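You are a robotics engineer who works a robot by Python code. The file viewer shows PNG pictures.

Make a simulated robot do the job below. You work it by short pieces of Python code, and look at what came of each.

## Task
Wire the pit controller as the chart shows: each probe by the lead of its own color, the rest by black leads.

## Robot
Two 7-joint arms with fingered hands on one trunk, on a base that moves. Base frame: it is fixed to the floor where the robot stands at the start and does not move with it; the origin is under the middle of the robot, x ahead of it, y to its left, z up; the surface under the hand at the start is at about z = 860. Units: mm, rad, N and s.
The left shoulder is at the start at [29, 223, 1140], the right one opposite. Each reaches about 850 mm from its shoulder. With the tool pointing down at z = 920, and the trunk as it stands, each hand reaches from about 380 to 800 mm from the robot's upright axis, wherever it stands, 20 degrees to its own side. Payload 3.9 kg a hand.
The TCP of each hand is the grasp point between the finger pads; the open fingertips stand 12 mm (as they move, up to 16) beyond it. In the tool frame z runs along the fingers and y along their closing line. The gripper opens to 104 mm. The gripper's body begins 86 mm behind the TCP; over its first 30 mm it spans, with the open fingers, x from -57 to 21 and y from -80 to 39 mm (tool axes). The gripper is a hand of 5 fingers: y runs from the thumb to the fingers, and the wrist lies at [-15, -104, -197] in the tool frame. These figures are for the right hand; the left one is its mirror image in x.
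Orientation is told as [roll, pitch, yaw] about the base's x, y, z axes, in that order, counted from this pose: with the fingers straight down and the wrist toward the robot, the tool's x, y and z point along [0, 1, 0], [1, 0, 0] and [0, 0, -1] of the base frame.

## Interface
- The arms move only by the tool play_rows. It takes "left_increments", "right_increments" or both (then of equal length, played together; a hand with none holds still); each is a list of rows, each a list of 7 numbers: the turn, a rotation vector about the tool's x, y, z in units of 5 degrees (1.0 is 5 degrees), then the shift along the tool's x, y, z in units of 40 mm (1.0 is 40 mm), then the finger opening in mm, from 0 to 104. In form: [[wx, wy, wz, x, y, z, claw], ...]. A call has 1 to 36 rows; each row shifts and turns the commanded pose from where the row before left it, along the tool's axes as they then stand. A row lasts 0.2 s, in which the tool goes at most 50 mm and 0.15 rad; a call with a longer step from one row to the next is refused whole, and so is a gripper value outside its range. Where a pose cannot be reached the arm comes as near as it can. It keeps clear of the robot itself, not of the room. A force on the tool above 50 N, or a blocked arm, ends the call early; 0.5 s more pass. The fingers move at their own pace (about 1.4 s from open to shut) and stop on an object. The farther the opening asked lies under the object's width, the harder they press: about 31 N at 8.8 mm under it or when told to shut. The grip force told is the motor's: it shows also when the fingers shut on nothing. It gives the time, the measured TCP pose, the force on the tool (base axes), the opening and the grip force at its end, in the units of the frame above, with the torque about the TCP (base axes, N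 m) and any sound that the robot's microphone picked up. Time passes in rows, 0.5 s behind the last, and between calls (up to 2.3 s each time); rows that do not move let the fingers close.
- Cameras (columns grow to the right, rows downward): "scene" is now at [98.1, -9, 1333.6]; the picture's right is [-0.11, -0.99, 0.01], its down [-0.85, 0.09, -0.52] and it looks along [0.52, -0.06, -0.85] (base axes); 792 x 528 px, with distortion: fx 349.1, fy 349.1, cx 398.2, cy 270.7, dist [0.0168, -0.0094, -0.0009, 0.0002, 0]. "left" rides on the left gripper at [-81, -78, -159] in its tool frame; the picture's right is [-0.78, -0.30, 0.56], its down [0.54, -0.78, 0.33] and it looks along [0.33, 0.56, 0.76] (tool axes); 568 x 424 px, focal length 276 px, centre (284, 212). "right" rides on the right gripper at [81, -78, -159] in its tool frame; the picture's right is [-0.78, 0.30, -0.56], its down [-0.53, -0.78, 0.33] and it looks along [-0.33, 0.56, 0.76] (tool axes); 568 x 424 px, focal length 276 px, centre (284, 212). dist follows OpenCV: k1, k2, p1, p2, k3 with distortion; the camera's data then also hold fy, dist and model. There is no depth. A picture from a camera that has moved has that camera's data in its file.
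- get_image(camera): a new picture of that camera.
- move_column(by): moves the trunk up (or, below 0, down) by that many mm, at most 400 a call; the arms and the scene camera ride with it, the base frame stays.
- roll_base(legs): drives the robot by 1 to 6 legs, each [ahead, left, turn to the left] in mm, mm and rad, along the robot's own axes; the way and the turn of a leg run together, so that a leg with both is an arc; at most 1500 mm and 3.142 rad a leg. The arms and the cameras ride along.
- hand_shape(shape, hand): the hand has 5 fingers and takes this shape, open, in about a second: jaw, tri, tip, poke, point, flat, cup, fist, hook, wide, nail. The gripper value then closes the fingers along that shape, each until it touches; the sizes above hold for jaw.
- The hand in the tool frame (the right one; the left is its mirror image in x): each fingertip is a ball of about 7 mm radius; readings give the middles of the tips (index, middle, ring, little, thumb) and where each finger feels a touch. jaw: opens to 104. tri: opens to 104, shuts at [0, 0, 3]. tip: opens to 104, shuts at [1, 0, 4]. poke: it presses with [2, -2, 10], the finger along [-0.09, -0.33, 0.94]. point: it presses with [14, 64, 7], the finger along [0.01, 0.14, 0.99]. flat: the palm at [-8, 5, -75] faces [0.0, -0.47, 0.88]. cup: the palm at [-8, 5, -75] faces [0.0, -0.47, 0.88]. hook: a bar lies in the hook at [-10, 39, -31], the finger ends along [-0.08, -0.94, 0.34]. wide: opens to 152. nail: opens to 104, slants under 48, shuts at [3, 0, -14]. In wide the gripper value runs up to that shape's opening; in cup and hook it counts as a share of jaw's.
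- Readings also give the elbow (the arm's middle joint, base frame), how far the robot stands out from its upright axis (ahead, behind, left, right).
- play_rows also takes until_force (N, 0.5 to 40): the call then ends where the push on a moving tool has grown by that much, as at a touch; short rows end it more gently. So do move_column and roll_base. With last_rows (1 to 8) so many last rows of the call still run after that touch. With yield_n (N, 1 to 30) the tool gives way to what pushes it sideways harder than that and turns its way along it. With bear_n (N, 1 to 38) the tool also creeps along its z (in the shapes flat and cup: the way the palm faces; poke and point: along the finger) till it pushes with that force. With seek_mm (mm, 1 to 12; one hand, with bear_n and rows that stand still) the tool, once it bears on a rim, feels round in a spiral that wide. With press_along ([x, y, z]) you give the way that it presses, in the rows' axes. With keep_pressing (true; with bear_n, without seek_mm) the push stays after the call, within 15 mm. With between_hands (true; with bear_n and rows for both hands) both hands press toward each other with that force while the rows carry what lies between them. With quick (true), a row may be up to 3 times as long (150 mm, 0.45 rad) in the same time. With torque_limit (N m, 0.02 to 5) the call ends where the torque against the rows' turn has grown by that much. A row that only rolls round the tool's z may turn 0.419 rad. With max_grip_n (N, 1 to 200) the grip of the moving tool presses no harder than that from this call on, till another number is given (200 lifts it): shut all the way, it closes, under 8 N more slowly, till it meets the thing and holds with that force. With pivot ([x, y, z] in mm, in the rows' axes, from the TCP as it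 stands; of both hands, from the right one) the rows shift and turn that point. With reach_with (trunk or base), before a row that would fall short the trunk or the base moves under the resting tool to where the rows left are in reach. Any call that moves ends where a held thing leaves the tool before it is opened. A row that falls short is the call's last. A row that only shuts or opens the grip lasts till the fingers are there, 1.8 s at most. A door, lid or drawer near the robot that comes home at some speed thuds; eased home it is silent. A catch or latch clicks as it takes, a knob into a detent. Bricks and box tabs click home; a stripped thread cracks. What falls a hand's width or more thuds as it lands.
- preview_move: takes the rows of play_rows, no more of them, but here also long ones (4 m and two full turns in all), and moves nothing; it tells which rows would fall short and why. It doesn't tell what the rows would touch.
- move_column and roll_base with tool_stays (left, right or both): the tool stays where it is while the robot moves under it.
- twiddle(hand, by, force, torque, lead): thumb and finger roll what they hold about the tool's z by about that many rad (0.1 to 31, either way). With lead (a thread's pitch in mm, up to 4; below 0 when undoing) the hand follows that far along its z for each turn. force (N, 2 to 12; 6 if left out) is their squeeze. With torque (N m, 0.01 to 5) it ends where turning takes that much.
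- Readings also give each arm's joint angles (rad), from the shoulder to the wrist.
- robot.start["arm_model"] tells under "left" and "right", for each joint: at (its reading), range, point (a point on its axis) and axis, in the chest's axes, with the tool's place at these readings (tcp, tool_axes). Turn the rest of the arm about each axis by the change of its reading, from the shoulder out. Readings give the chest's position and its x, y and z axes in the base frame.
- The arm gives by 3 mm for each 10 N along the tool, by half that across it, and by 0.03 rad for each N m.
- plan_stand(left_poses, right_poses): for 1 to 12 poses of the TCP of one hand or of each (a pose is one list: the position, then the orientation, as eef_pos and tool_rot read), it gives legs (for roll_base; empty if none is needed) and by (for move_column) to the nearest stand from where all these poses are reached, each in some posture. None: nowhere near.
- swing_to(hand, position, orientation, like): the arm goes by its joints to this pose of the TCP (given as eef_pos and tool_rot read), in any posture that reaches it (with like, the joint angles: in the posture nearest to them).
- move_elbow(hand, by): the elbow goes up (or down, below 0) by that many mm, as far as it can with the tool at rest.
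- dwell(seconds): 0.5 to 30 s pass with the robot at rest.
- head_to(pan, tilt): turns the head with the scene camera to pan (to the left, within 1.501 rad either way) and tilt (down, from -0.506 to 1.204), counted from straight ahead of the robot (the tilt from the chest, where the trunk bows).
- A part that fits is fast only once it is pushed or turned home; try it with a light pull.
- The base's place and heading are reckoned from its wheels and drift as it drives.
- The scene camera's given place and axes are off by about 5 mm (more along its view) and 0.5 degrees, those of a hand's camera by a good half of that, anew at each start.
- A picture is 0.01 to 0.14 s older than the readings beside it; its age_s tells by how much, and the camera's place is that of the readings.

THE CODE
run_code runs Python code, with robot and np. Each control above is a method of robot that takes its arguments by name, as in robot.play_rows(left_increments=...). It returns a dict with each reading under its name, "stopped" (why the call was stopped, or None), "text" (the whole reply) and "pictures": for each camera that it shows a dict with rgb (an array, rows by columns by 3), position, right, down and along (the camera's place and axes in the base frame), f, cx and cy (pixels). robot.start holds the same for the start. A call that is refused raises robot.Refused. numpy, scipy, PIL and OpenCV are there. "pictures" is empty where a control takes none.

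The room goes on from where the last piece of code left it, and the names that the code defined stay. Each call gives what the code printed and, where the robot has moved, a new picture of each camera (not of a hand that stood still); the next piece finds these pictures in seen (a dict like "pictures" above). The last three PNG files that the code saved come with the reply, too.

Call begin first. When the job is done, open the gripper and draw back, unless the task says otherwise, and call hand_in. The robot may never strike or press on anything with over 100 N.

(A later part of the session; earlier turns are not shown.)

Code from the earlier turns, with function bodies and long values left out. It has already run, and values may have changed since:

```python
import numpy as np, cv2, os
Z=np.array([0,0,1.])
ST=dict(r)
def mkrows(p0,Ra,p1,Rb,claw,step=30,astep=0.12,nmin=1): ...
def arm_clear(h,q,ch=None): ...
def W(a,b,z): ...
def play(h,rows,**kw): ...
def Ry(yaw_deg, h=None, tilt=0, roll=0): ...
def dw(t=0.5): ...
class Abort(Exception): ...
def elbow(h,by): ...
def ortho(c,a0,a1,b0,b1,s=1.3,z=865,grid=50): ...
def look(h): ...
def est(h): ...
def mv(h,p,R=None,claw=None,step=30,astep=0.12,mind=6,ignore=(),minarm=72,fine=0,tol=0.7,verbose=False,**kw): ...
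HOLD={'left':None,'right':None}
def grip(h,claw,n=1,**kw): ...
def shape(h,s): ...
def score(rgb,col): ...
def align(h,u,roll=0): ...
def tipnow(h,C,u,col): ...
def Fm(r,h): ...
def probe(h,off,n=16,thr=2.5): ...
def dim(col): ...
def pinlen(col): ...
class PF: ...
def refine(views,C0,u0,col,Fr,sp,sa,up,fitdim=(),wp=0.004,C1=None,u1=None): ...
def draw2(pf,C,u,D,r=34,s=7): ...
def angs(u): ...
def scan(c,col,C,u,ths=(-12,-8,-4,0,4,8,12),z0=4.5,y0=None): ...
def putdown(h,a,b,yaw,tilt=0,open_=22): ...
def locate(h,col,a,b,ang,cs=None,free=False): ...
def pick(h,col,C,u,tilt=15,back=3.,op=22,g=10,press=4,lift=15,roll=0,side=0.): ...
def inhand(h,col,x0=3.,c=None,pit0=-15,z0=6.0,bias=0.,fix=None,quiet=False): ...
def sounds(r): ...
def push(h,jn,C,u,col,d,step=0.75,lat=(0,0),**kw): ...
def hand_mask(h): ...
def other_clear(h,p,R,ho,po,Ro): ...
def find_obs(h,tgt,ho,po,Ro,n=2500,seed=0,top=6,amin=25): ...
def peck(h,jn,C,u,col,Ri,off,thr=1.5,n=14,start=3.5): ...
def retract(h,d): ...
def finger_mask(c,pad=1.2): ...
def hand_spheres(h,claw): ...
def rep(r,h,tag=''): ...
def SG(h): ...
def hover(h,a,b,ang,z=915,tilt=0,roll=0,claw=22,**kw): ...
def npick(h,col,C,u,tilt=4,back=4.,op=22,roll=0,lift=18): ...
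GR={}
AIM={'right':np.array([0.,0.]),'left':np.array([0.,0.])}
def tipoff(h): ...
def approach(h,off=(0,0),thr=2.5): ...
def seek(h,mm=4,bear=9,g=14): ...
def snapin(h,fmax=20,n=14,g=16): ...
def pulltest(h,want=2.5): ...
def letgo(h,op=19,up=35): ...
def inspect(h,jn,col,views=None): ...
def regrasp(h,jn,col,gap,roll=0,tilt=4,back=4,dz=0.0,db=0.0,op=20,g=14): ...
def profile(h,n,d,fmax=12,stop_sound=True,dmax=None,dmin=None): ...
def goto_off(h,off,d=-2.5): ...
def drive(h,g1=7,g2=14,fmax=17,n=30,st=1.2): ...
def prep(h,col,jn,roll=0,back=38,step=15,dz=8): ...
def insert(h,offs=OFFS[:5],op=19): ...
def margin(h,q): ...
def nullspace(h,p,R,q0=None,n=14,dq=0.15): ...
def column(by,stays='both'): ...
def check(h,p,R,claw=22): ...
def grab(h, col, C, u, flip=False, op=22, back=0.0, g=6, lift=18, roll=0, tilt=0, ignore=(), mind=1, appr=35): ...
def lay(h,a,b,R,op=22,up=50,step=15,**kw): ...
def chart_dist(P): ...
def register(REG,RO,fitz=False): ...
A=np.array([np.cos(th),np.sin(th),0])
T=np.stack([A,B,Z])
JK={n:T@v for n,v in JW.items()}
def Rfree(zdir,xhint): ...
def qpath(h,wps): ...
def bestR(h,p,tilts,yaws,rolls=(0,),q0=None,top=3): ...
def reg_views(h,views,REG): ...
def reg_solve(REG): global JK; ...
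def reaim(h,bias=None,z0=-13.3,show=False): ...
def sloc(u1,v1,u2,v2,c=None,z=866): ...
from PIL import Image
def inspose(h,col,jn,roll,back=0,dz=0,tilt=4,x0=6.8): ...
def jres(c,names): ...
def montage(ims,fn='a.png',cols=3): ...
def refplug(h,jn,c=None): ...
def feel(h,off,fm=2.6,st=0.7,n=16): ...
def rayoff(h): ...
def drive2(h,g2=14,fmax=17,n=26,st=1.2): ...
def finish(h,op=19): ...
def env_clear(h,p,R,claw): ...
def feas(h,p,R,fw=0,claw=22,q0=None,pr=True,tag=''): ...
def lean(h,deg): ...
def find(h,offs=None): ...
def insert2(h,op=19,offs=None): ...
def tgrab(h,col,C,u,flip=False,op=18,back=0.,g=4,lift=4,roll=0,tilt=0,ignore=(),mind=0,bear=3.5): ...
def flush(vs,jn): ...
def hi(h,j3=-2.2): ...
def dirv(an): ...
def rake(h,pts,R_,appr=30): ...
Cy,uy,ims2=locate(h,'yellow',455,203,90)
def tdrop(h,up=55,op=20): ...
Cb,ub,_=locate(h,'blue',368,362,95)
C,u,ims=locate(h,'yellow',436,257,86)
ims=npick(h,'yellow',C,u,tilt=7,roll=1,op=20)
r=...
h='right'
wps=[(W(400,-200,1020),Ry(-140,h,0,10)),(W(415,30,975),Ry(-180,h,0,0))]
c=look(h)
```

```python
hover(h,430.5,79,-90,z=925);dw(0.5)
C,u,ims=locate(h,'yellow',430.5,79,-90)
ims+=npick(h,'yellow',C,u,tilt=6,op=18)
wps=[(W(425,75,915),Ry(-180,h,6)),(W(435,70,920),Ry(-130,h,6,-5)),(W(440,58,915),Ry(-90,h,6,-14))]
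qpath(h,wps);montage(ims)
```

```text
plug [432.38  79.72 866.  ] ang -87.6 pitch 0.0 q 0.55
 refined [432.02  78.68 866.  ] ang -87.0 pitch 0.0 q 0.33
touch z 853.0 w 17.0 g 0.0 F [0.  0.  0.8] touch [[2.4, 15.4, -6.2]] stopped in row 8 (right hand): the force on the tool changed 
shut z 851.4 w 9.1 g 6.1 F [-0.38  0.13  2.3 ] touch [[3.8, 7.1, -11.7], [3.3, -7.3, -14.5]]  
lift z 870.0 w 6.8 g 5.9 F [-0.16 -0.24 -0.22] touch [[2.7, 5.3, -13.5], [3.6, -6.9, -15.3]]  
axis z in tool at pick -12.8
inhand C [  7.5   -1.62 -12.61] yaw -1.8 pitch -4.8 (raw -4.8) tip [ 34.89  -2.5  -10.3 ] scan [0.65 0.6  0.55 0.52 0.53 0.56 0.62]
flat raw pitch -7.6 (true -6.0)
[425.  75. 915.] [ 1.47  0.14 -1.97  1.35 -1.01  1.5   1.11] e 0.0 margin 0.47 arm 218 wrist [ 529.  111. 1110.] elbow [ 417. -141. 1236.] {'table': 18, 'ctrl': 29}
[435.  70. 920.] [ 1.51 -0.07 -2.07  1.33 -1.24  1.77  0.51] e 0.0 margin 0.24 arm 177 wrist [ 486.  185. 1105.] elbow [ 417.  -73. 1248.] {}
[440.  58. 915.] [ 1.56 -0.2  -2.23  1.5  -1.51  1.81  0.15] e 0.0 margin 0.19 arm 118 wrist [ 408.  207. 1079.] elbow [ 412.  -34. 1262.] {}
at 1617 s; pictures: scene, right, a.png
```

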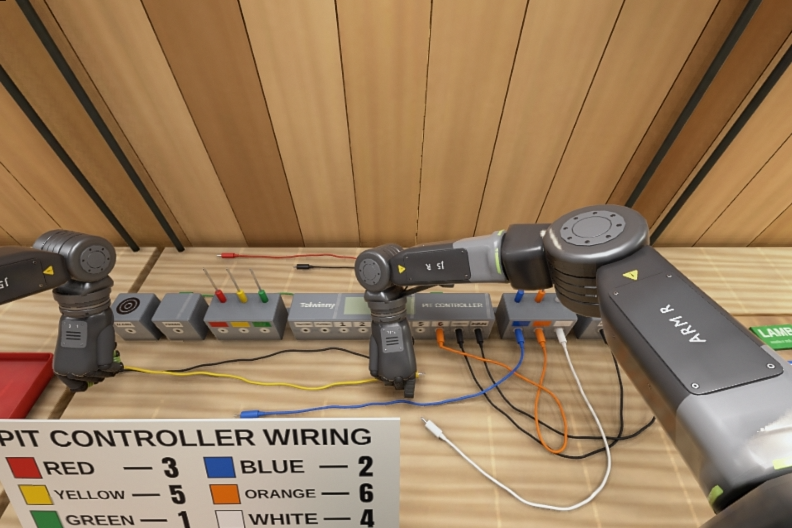

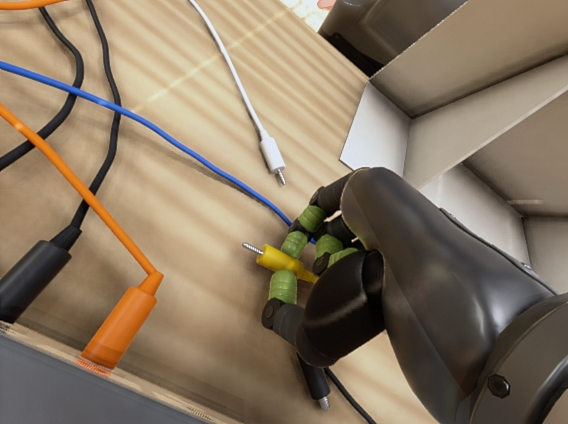

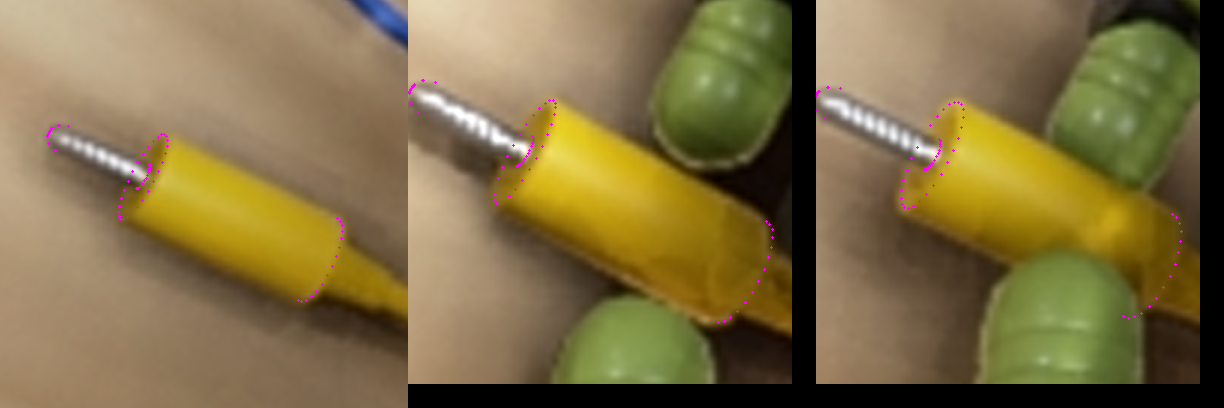

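```python
mv(h,*wps[0],step=15)
mv('left',W(440,545,925),Ry(175,'left',7,15),step=12)
for P_,R_1 in wps[1:]: mv(h,P_,R_1,step=15)
hi(h,-2.3)
im=prep(h,'yellow','c5',roll=-19);print(ST['right_joint angles'],tipoff(h),arm_clear(h,ST['right_joint angles']))
im2=refplug(h,'c6');im3=refplug(h,'cDAMPER');montage([im,im2,im3])
def chk(h):
    g=GR[h];tip=g['C']+g['u']*(14+pinlen(g['col']))
    for d in (-2.5,pinlen(g['col'])+1.5): check(h,W(*JK[g['jn']])+W(d,*AIM[h])-g['Ri']@tip,g['Ri'],12)
chk(h)
```

```text
inhand C [  8.44  -1.84 -13.08] yaw 0.8 pitch -1.2 tip [ 35.93  -1.45 -12.51] tries 4
[1.536, -0.3, -2.358, 1.37, -1.45, 1.78, 0.096] [-37.93   1.47  11.15] 120.12004844316755
c6 offset [-0.2  -0.63  0.  ] view [-0.05 -0.76 -0.64] q 0.52 axis [1.   0.03 0.01]
cDAMPER offset [-1.24 -1.11 -0.  ] view [-0.04 -0.83 -0.56] q 0.48 axis [ 1.    0.03 -0.  ]
{'table': 27, 'ctrl': 19, 'plugs': 4} q [ 1.5  -0.3  -2.38  1.19 -1.47  1.78 -0.13] err 0.0 margin 0.10 arm 151
{'table': 27, 'ctrl': 2, 'plugs': 4} q [ 1.49 -0.31 -2.39  1.11 -1.48  1.78 -0.2 ] err 0.0 margin 0.09 arm 157
at 1633 s; pictures: scene, right, left, a.png
```

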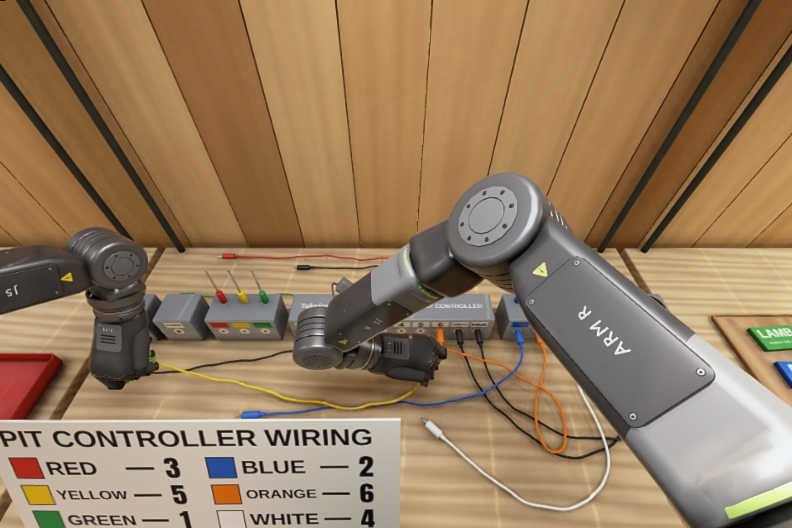

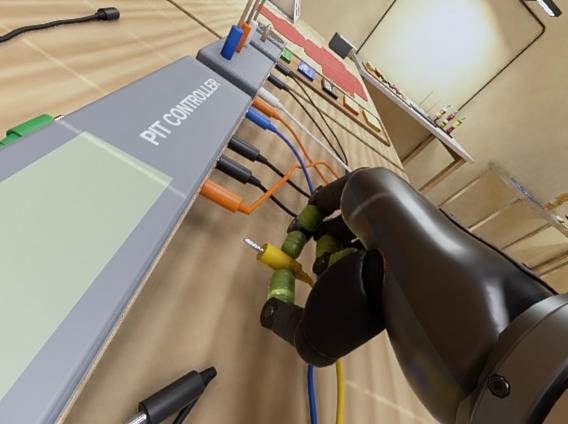

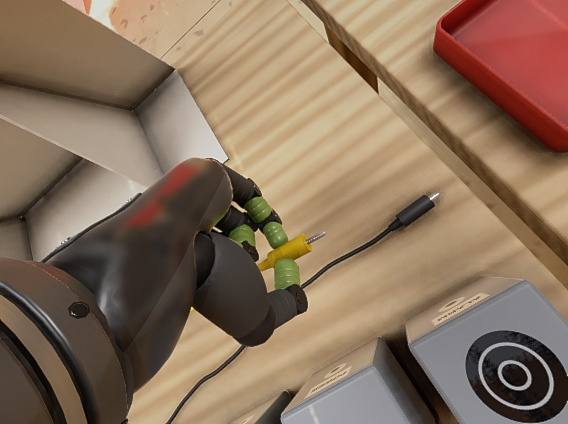

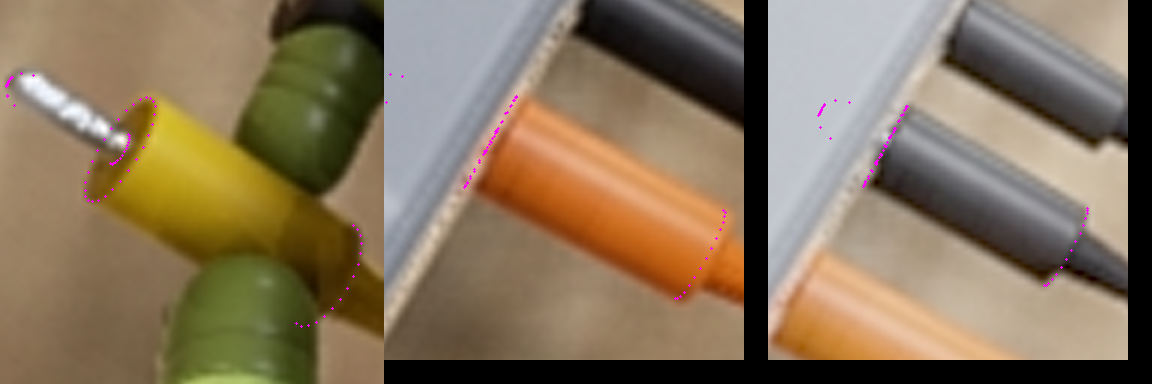

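```python
im=reaim(h);lean(h,1.0);montage([im]);print(find(h,[(0.8,0),(-1.0,0),(2.6,0),(0.8,1.6),(0.8,-1.6)]))
```

```text
inhand C [  8.48  -1.68 -13.15] yaw 1.5 pitch -0.9 tip [ 35.97  -0.95 -12.74] tries 2
feel [0.6 2.2] at [0.6 2.9] -1.9:0.4 -1.3:0.2 0.3:0.2 0.3:0.8 1.9:0.2 2.2:1.3 2.6:1.7 2.9:2.2 3.6:2.8
True
at 1647 s; pictures: scene, right, a.png
```

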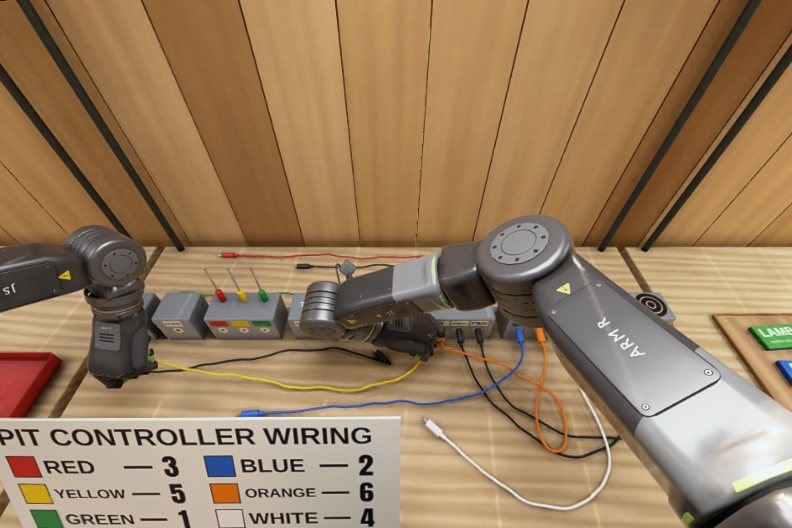

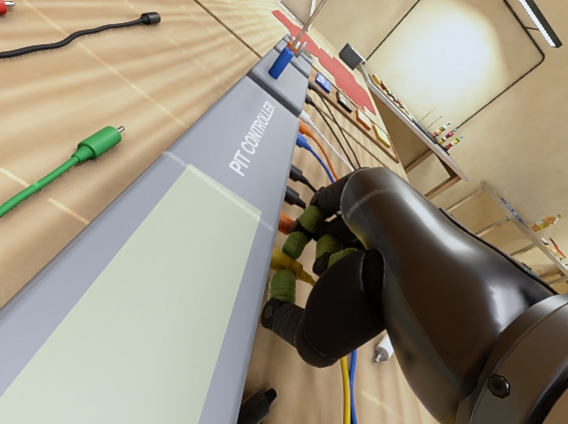

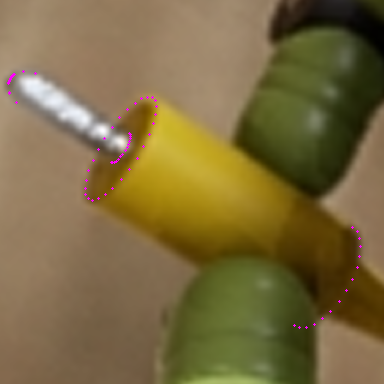

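```python
ok=finish(h)
if ok:
    p,R=est(h);mv(h,p+35*Z-15*A,R);mv(h,W(440,-20,985),Ry(-95,h,5,0));dw(0.5);c=look(h)
    montage(flush([c],'c5')+flush([c],'c6'))
```

```text
snap 4.8:3.6 5.3:4.5 7.3:4.1 7.6:5.1 8.7:6.8(-1.2,0.3) 9.0:7.7 9.0:8.8 10.8:9.0 10.8:10.3 10.9:10.8 13.5:9.0 14.6:8.8 | tip [14.58  1.31  1.75] F [-8.75 -0.51  0.59] w 6.9 5.6 ['heard: snap'] 
pull 14.1:-7.5 13.8:-4.3 13.0:-1.2 12.0:2.4 11.9:4.0 | tip [11.85  0.17  1.81] F [ 4.03  1.63 -1.12] 
SEATED c5 (array([12.  ,  0.33,  1.73]), array([ 2.43,  2.47, -0.77]))
c5 front face at [-0.91 -0.03  2.68] yaw -0.0 pitch 3.9 q 0.60
c6 front face at [-0.82 -0.09  1.07] yaw 0.3 pitch 0.9 q 0.54
at 1674 s; pictures: scene, right, a.png
```

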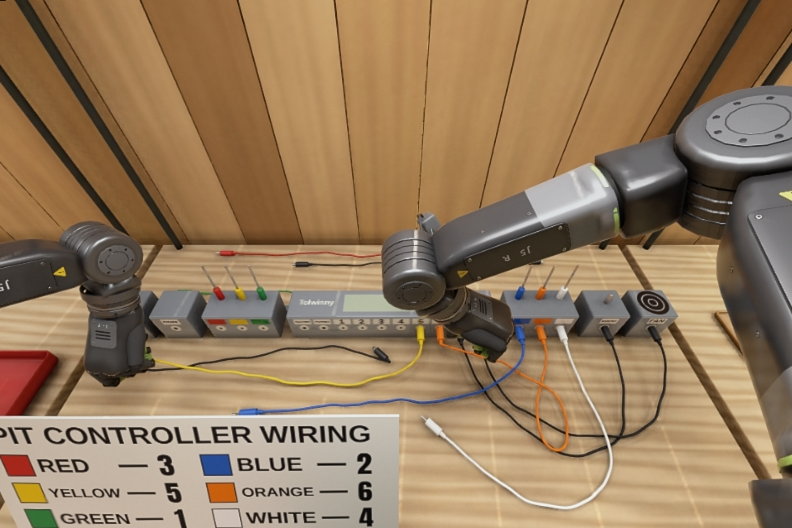

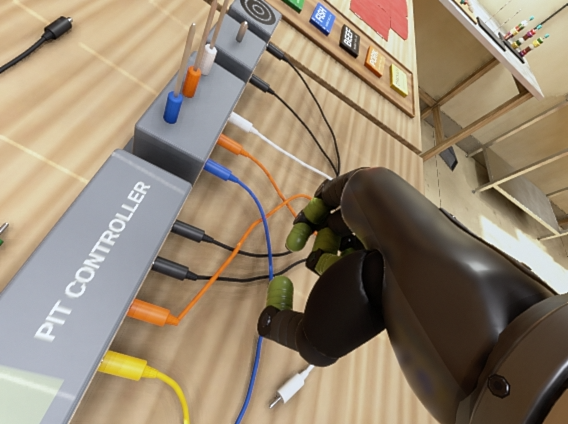

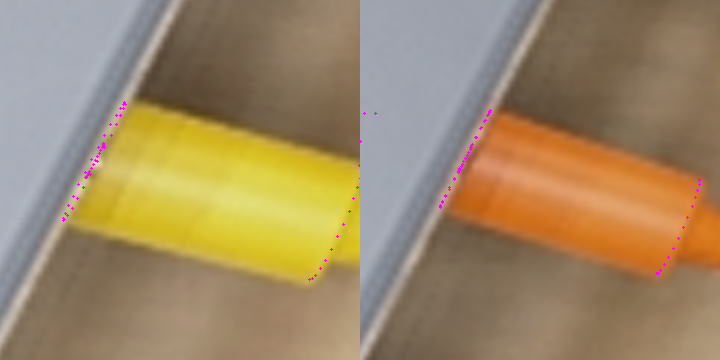

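```python
mv('right',W(400,-250,1020),Ry(-115,'right',0,15));mv('right',W(376,-400,1030),Ry(-115,'right',0,20))
h='left'
wps=[(W(450,510,990),Ry(160,h,7,20)),(W(450,420,985),Ry(125,h,7,23)),(W(448,400,930),Ry(92,h,7,23))]
qpath(h,wps)
for P_,R_1 in wps: mv(h,P_,R_1,step=15);hi(h,-2.3)
im=prep(h,'yellow','yellow',roll=23,back=34);print(ST['left_joint angles'],tipoff(h),arm_clear(h,ST['left_joint angles']));montage([im]);chk(h)
```

```text
[450. 510. 990.] [ 1.71  1.22 -1.96  1.92 -1.62  1.63  0.37] e 0.0 margin 0.37 arm 120 wrist [ 465.  460. 1208.] elbow [ 228.  634. 1285.] {}
[450. 420. 985.] [ 1.7   1.12 -1.97  2.13 -1.78  1.55  0.09] e 0.0 margin 0.39 arm 137 wrist [ 427.  380. 1204.] elbow [ 259.  618. 1287.] {}
[448. 400. 930.] [ 1.61  1.1  -2.08  2.14 -2.04  1.35 -0.36] e 0.0 margin 0.37 arm 102 wrist [ 407.  379. 1149.] elbow [ 263.  616. 1271.] {}
inhand C [ -8.86  -1.5  -12.74] yaw -1.8 pitch -2.6 tip [-36.31  -2.37 -11.47] tries 2
[1.674, 1.031, -2.257, 2.098, -2.079, 1.211, -0.318] [-30.92  -0.62   9.36] 94.13250182654683
{'table': 24, 'boxL': 18, 'prL': 22} q [ 1.65  0.93 -2.21  1.92 -1.88  1.22 -0.43] err 0.0 margin 0.36 arm 122
{'table': 24, 'boxL': 1, 'prL': 23} q [ 1.64  0.9  -2.19  1.85 -1.85  1.22 -0.47] err 0.0 margin 0.38 arm 130
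at 1690 s; pictures: scene, right, left, a.png
```

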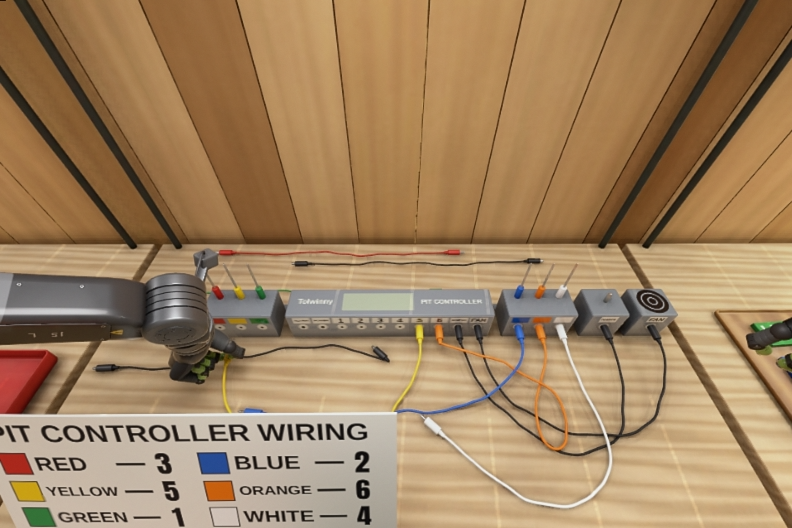

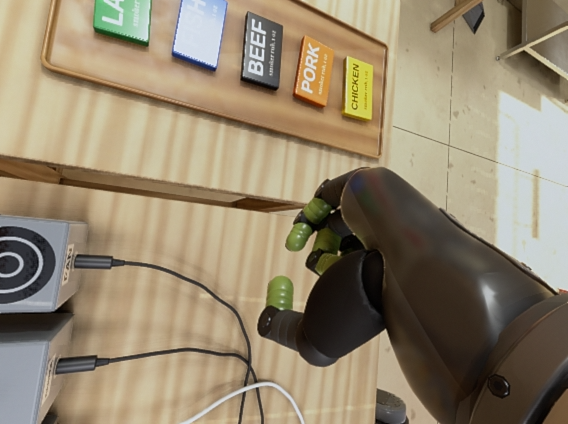

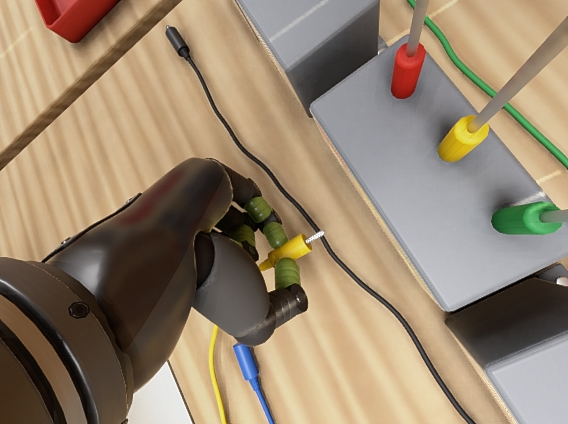

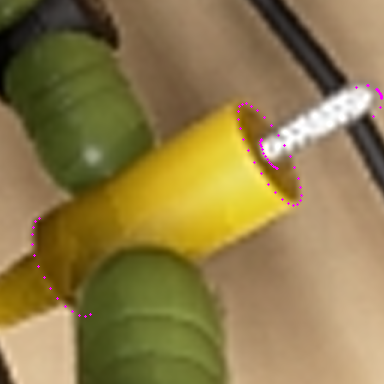

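```python
AIM['left']=(0,1.0);lean(h,2.5);chk(h);print(find(h))
```

```text
{'table': 24, 'boxL': 19, 'prL': 25} q [ 1.65  0.94 -2.22  1.95 -1.94  1.21 -0.38] err 0.0 margin 0.35 arm 117
{'table': 24, 'boxL': 2, 'prL': 25} q [ 1.65  0.91 -2.2   1.88 -1.91  1.2  -0.42] err 0.0 margin 0.36 arm 125
feel [0. 1.] at [-1.3 -0.4] -1.0:-0.2 -0.2:0.4 -0.0:0.2 1.2:0.2 1.3:0.2 1.3:0.3 3.1:0.6 4.1:1.5
True
at 1701 s; pictures: scene, left
```

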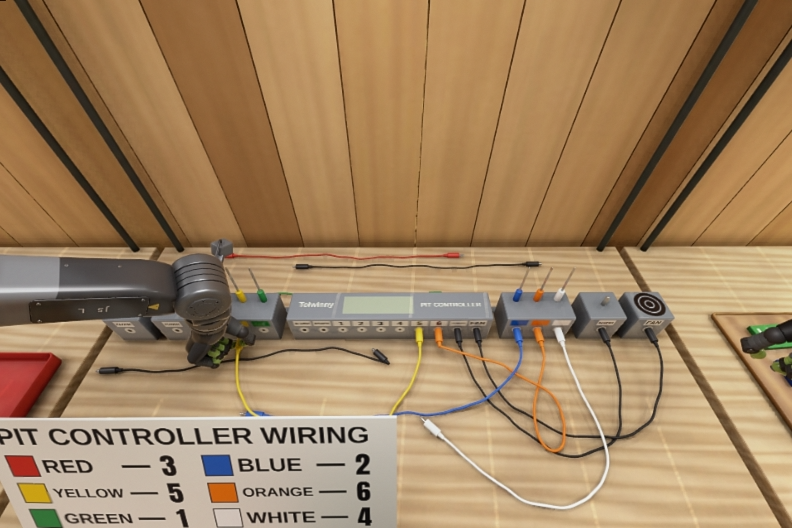

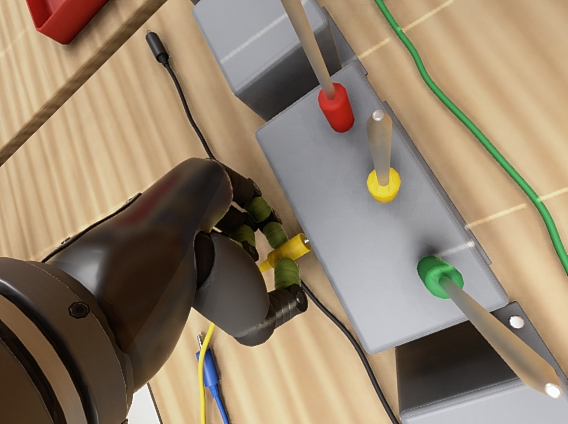

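```python
ok=finish(h)
if ok:
    p,R=est(h);mv(h,p+35*Z-10*A,R);mv(h,W(440,400,975),Ry(110,h,5,15));dw(0.5);c=look(h)
    montage(flush([c],'yellow'))
    mv(h,W(410,300,975),Ry(150,h,0,5));dw(0.5);c=look(h);Image.fromarray(ortho(c,250,530,30,480,2.5,863,20)).save('b.png')
```

```text
snap 4.5:3.0 5.3:4.1 7.8:4.0 8.5:4.0 8.3:4.5 8.5:5.6 8.9:6.3 10.2:7.8(-0.6,1.3) 9.9:8.7 10.0:9.8 11.3:11.1 11.6:11.6 14.6:8.7 | tip [14.56  1.05  0.95] F [-8.68 -0.55  0.29] w 6.4 6.3 ['heard: snap'] 
pull 14.4:-7.6 14.2:-5.8 13.8:-2.6 13.0:0.3 11.4:1.6 11.0:4.2 | tip [10.96 -0.38  1.88] F [4.16 0.44 0.44] 
SEATED yellow (array([11.38,  0.14,  1.62]), array([ 1.58, -0.54, -0.21]))
yellow front face at [-0.8   0.53  1.16] yaw 1.1 pitch 1.8 q 0.66
at 1730 s; pictures: scene, left, a.png, b.png
```

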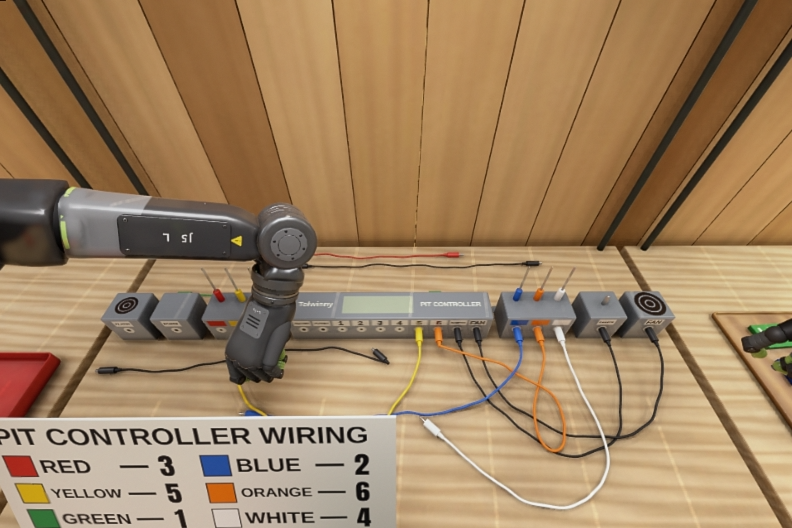

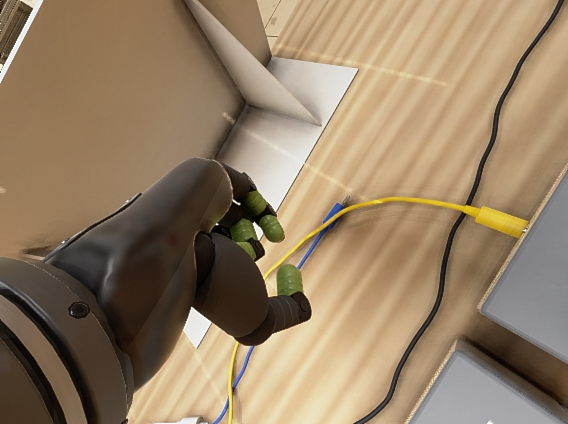

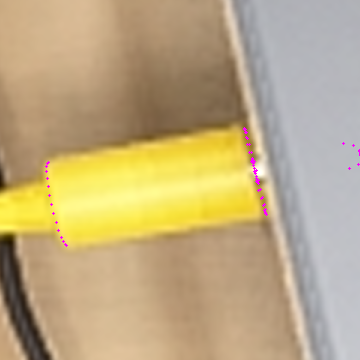

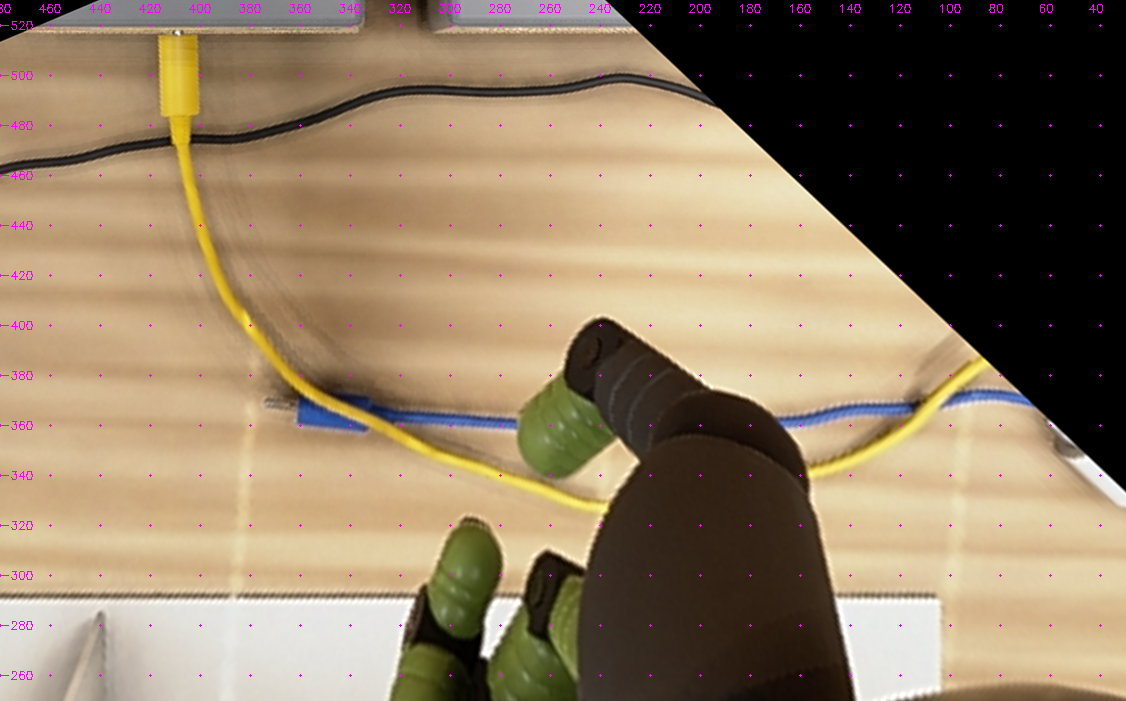

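```python
wps=[(W(390,150,970),Ry(145,h,0,0)),(W(345,40,935),Ry(136,h,0,0))]
qpath(h,wps);feas(h,W(340,40,853),Ry(136,h,6),tag='pick')
mv(h,*wps[0]);hi(h,-2.3);hover(h,342,42,46,z=930);dw(0.5)
C,u,ims=locate(h,'white',342,42,46);c=look(h);Image.fromarray(ortho(c,260,460,-60,160,4,863,20)).save('b.png');print(arm_clear(h,ST['left_joint angles']),ST['left_joint angles'])
```

```text
[390. 150. 970.] [ 1.55  0.16 -1.88  1.63 -1.12  1.69  0.82] e 0.0 margin 0.32 arm 142 wrist [ 467.   78. 1167.] elbow [ 423.  362. 1262.] {'chart': 39}
[345.  40. 935.] [ 1.45 -0.2  -1.9   1.39 -1.16  1.69  0.82] e 0.0 margin 0.20 arm 121 wrist [ 410.  -43. 1132.] elbow [ 409.  244. 1229.] {}
pick margin 0.08 arm 95 [ 1.34 -0.32 -2.1   1.22 -1.22  1.59  0.8 ] {}
plug [343.78  42.19 866.  ] ang 47.7 pitch 0.0 q 0.56
 refined [344.2   42.39 866.  ] ang 47.3 pitch 0.0 q 0.39
126.11006097380401 [1.466, -0.222, -1.939, 1.41, -1.122, 1.635, 0.834]
at 1735 s; pictures: scene, left, b.png
```

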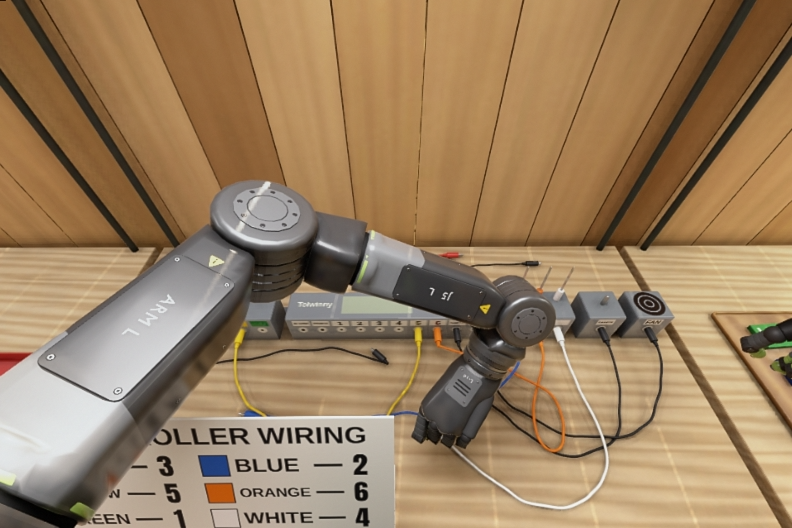

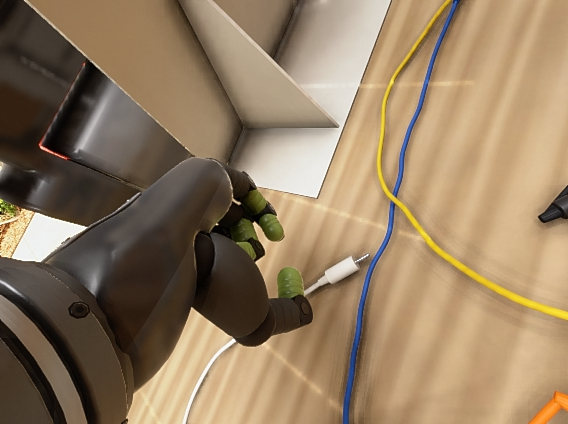

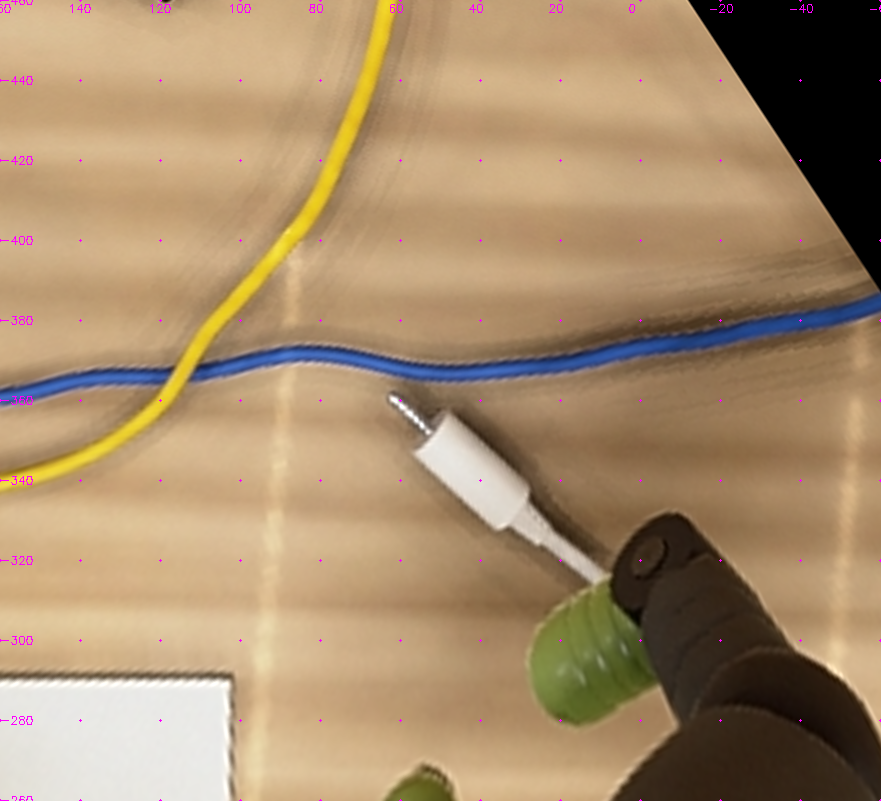

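```python
shape(h,'tip');grip(h,0,2,max_grip_n=5)
R_=Ry(135,h,0,0)
rake(h,[(350,2),(400,8)],R_)
p,R=est(h);mv(h,p-8*A+55*Z,R,mind=0);shape(h,'nail');grip(h,22,2,max_grip_n=6)
hover(h,344,42,47,z=930);dw(0.5)
C,u,ims=locate(h,'white',344,42,47);c=look(h);Image.fromarray(ortho(c,260,460,-60,160,4,863,20)).save('b.png');print(arm_clear(h,ST['left_joint angles']),ST['left_joint angles'])
```

```text
stop None | T [349.35   2.4  885.6 ] rpy [0.002, -0.004, 2.016] F [-0.01  0.32  0.  ] w 0.0 g 4.4 q [1.199, -0.305, -1.787, 1.131, -1.421, 1.822, 0.737]
   err [-0.82  0.15 -0.44] [ 0.06  0.31 -0.04] clear 69
touch z 873.2
stop None | T [349.29   2.59 873.5 ] rpy [-0.002, 0.0, 2.015] F [-0.29  0.53 -0.4 ] w 0.0 g 5.3 q [1.134, -0.302, -1.733, 1.115, -1.517, 1.862, 0.735]
   err [-0.91 -0.49 -0.16] [ 0.08 -0.12 -0.08] clear 54
stop None | T [401.49   8.56 873.5 ] rpy [0.004, 0.004, 2.015] F [-0.71  0.81 -0.3 ] w 0.0 g 4.9 q [1.173, -0.319, -1.731, 0.932, -1.529, 1.876, 0.553]
   err [ 0.95  0.33 -0.59] [-0.33 -0.04 -0.09] clear 63
raked z 873.3 w 0.0 g 5.5 F [ 0.14 -0.32  0.12] touch []  
plug [343.68  42.53 866.  ] ang 47.6 pitch 0.0 q 0.61
 refined [344.05  42.68 866.  ] ang 47.4 pitch 0.0 q 0.45
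74.2538976578952 [1.215, -0.162, -1.656, 1.407, -1.407, 1.908, 0.929]
at 1758 s; pictures: scene, b.png
```

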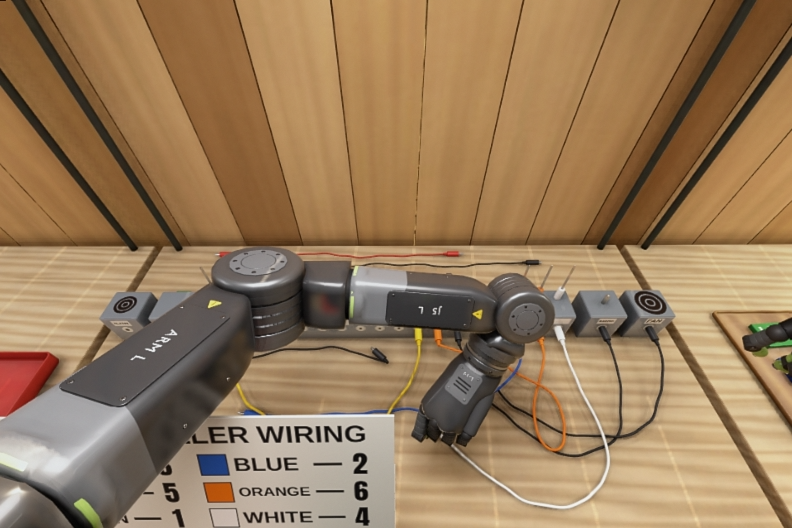

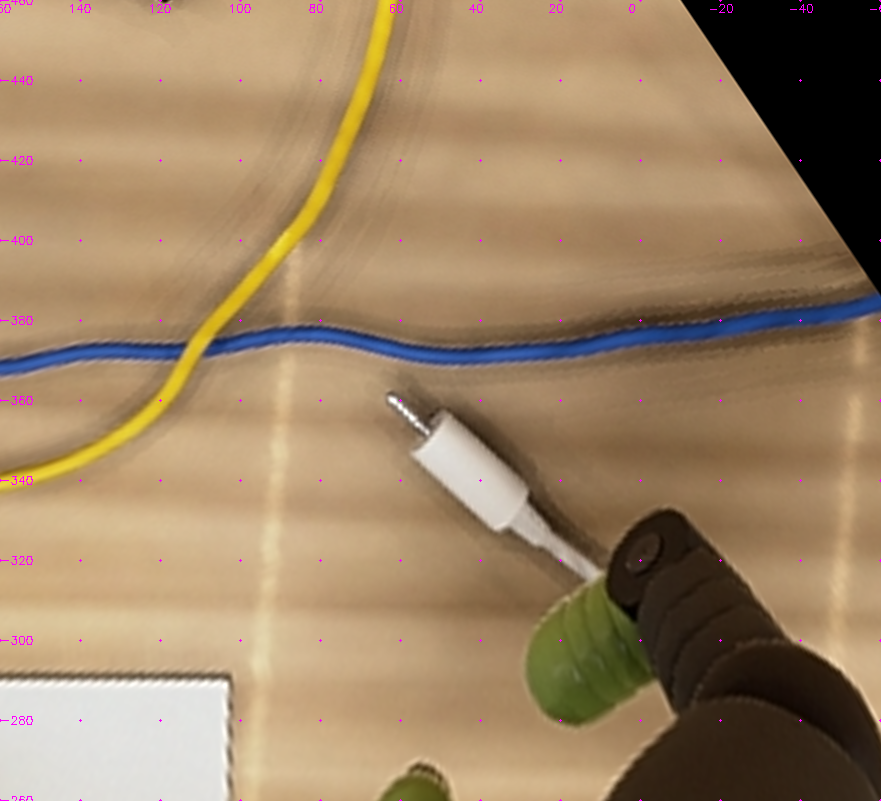

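```python
LW=(C,u)
p,R=est(h);mv(h,p+50*Z+15*A,R);elbow(h,50)
mv(h,W(430,300,1020),Ry(140,h,0,15));hi(h);mv(h,W(440,560,1050),Ry(150,h,0,25));hi(h);print(ST['left_joint angles'],arm_clear(h,ST['left_joint angles']))
h='right'
for a_,b_,z_,yw in [(344,42,873,-223),(390,110,890,-200),(425,200,873,-180),(425,230,873,-180)]: feas(h,W(a_,b_,z_),Ry(yw,h,0),0,18,tag=str((a_,b_,yw)))
wps=[(W(400,-200,1010),Ry(-160,h,0,10)),(W(360,20,960),Ry(-215,h,0,0)),(W(344,42,875),Ry(-223,h,0,0)),(W(425,200,880),Ry(-180,h,0,0))];qpath(h,wps)
```

```text
stop None | T [352.07  32.75 979.1 ] rpy [-0.003, -0.007, 2.051] F [-0.2  -0.92 -0.3 ] w 22.5 g 0.0 q [1.517, -0.19, -1.822, 1.412, -1.094, 1.754, 0.857]
  elbow [ 412.    249.61 1251.4 ] clear 136
[2.094, 1.431, -2.147, 1.883, -1.536, 1.705, -0.082] 173.23286557440136
(344, 42, -223) margin 0.65 arm 190 [ 1.13  0.63 -1.7   1.87 -1.39  1.08  1.81] {}
(390, 110, -200) margin 0.51 arm 188 [ 1.08  0.28 -1.5   1.51 -1.39  1.5   1.51] {}
(425, 200, -180) margin 0.23 arm 159 [ 1.09 -0.17 -1.5   0.9  -1.47  1.71  1.08] {}
(425, 230, -180) margin 0.11 arm 134 [ 1.1  -0.29 -1.5   0.74 -1.47  1.71  1.04] {}
[ 400. -200. 1010.] [ 1.82  1.01 -2.06  2.   -1.3   1.67  0.56] e 0.0 margin 0.24 arm 322 wrist [ 459. -162. 1222.] elbow [ 272. -383. 1313.] {}
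[360.  20. 960.] [ 1.6   0.62 -1.99  1.93 -0.99  1.05  1.61] e 0.0 margin 0.43 arm 188 wrist [ 454.  -28. 1157.] elbow [ 365. -293. 1274.] {}
[344.  42. 875.] [ 1.44  0.55 -2.09  1.87 -1.13  0.81  1.7 ] e 0.0 margin 0.48 arm 184 wrist [ 431.  -18. 1072.] elbow [ 373. -273. 1226.] {'table': 22}
[425. 200. 880.] [ 1.33 -0.2  -1.94  0.93 -0.98  1.49  1.01] e 0.0 margin 0.20 arm 175 wrist [ 529.  215. 1077.] elbow [ 399.  -33. 1193.] {'table': 22, 'ctrl': 35}
at 1766 s; pictures: scene, left
```

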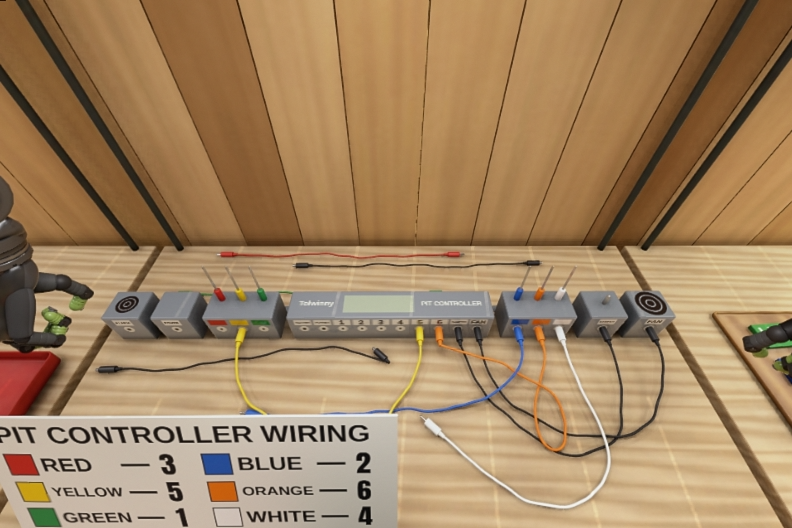

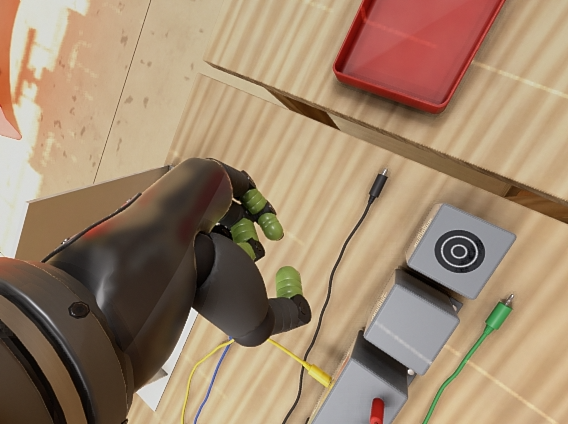

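```python
_mv0=mv
def mv(h,p,R=None,**kw):
    r=_mv0(h,p,R,**kw)
    if arm_clear(h,ST[h+'_joint angles'])<84:
        hi(h,-2.35);ac=arm_clear(h,ST[h+'_joint angles'])
        if ac<68: raise Abort('arm near chart after move %.0f'%ac)
    return r
mv(h,*wps[0]);shape(h,'tip');grip(h,18,2,max_grip_n=5);mv(h,*wps[1]);mv(h,W(350,48,935),Ry(-223,h,0,0));dw(0.5)
C,u,ims=locate(h,'white',344,42.5,47.4)
r=tgrab(h,'white',C,u,flip=True,back=2,g=5,lift=6);print(ST['right_fingertips'])
```

```text
plug [344.14  43.32 866.  ] ang 47.4 pitch 0.0 q 0.54
 refined [344.23  43.24 866.  ] ang 46.9 pitch 0.0 q 0.30
touch z 872.2 w 17.8 g 0.0 F [ 1.03 -0.8   0.2 ] touch [] stopped in row 8 (right hand): the force on the tool changed 
shut z 871.9 w 5.6 g 4.7 F [-0.88  0.79  4.57] touch [[2.8, 9.3, 7.5], [-0.2, -5.5, 3.8]]  
lift z 877.5 w 5.2 g 4.6 F [-0.18  1.1   0.5 ] touch [[0.2, 5.6, 4.9], [-0.2, -6.3, 3.9]]  
[[0.7, 11.2, 3.8], [-8.9, -2.3, -56.7], [-25.2, -6.0, -63.1], [-36.5, -6.6, -69.4], [-0.5, -10.7, 3.8]]
at 1783 s; pictures: scene, right
```

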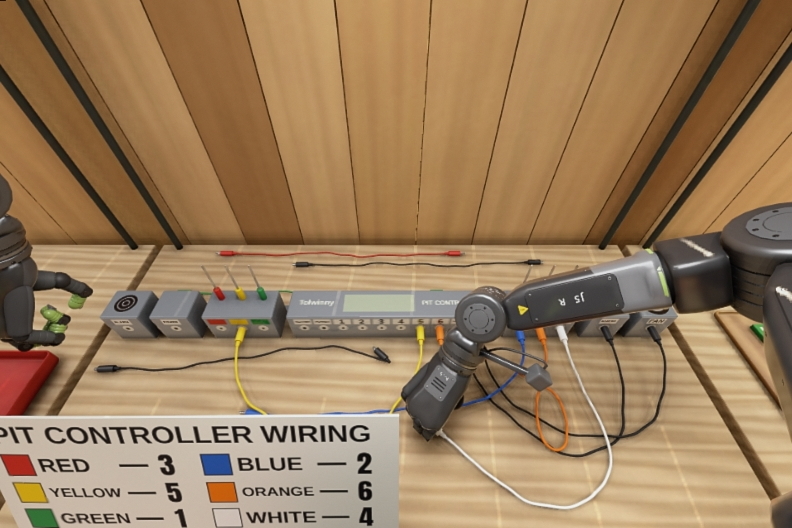

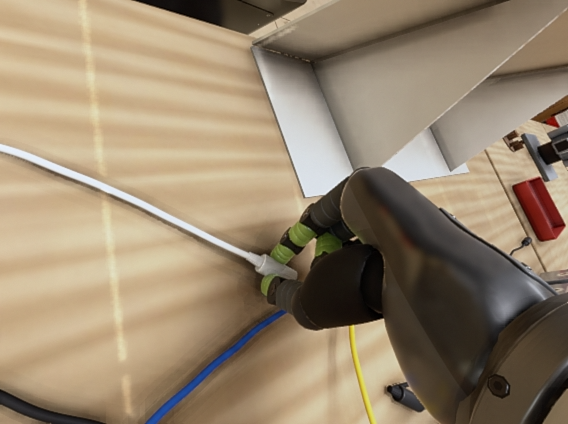

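```python
for a_,b_,z_,yw in [(346,46,895,-223),(385,110,897,-205),(420,175,890,-188),(426,200,877,-184)]:
    r=mv(h,W(a_,b_,z_),Ry(yw,h,0),step=10,ignore=('table',));rep(r,h,'carry')
tdrop(h);dw(0.5);print(ST['right_joint angles'],arm_clear(h,ST['right_joint angles']))
mv(h,W(410,0,1000),Ry(-170,h,0,5));mv(h,W(400,-250,1020),Ry(-130,h,0,15));mv(h,W(376,-400,1030),Ry(-115,h,0,20));shape(h,'nail');grip(h,22,2,max_grip_n=6)
h='left';mv(h,W(425,330,1010),Ry(165,h,0,15));hover(h,426,202,86,z=928);hi(h);dw(0.5)
C,u,ims=locate(h,'white',426,202,86);c=look(h);Image.fromarray(ortho(c,330,530,60,330,4,863,20)).save('b.png')
```

```text
carry z 893.3 w 5.2 g 4.6 F [ 0.15 -1.01  0.2 ] touch [[1.0, 6.0, 4.5], [-0.3, -6.1, 4.3]]  
carry z 899.2 w 2.5 g 4.9 F [-0.28 -0.1  -0.5 ] touch [[1.4, 5.9, 4.6], [-0.5, -6.1, 6.5]]  
carry z 889.4 w 3.2 g 4.8 F [-0.34 -0.54  0.1 ] touch [[0.7, 8.2, 4.7], [0.3, -4.4, 4.4]]  
carry z 876.1 w 3.2 g 4.5 F [-0.25 -0.19 -0.9 ] touch [[0.3, 8.9, 4.2], [-0.1, -3.6, 5.0]]  
[1.283, -0.089, -1.613, 1.101, -1.206, 1.627, 1.237] 189.0854866628443
plug [423.57 200.65 866.  ] ang 74.5 pitch 0.0 q 0.48
 refined [423.89 201.06 866.  ] ang 73.6 pitch 0.0 q 0.47
at 1811 s; pictures: scene, right, left, b.png
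```

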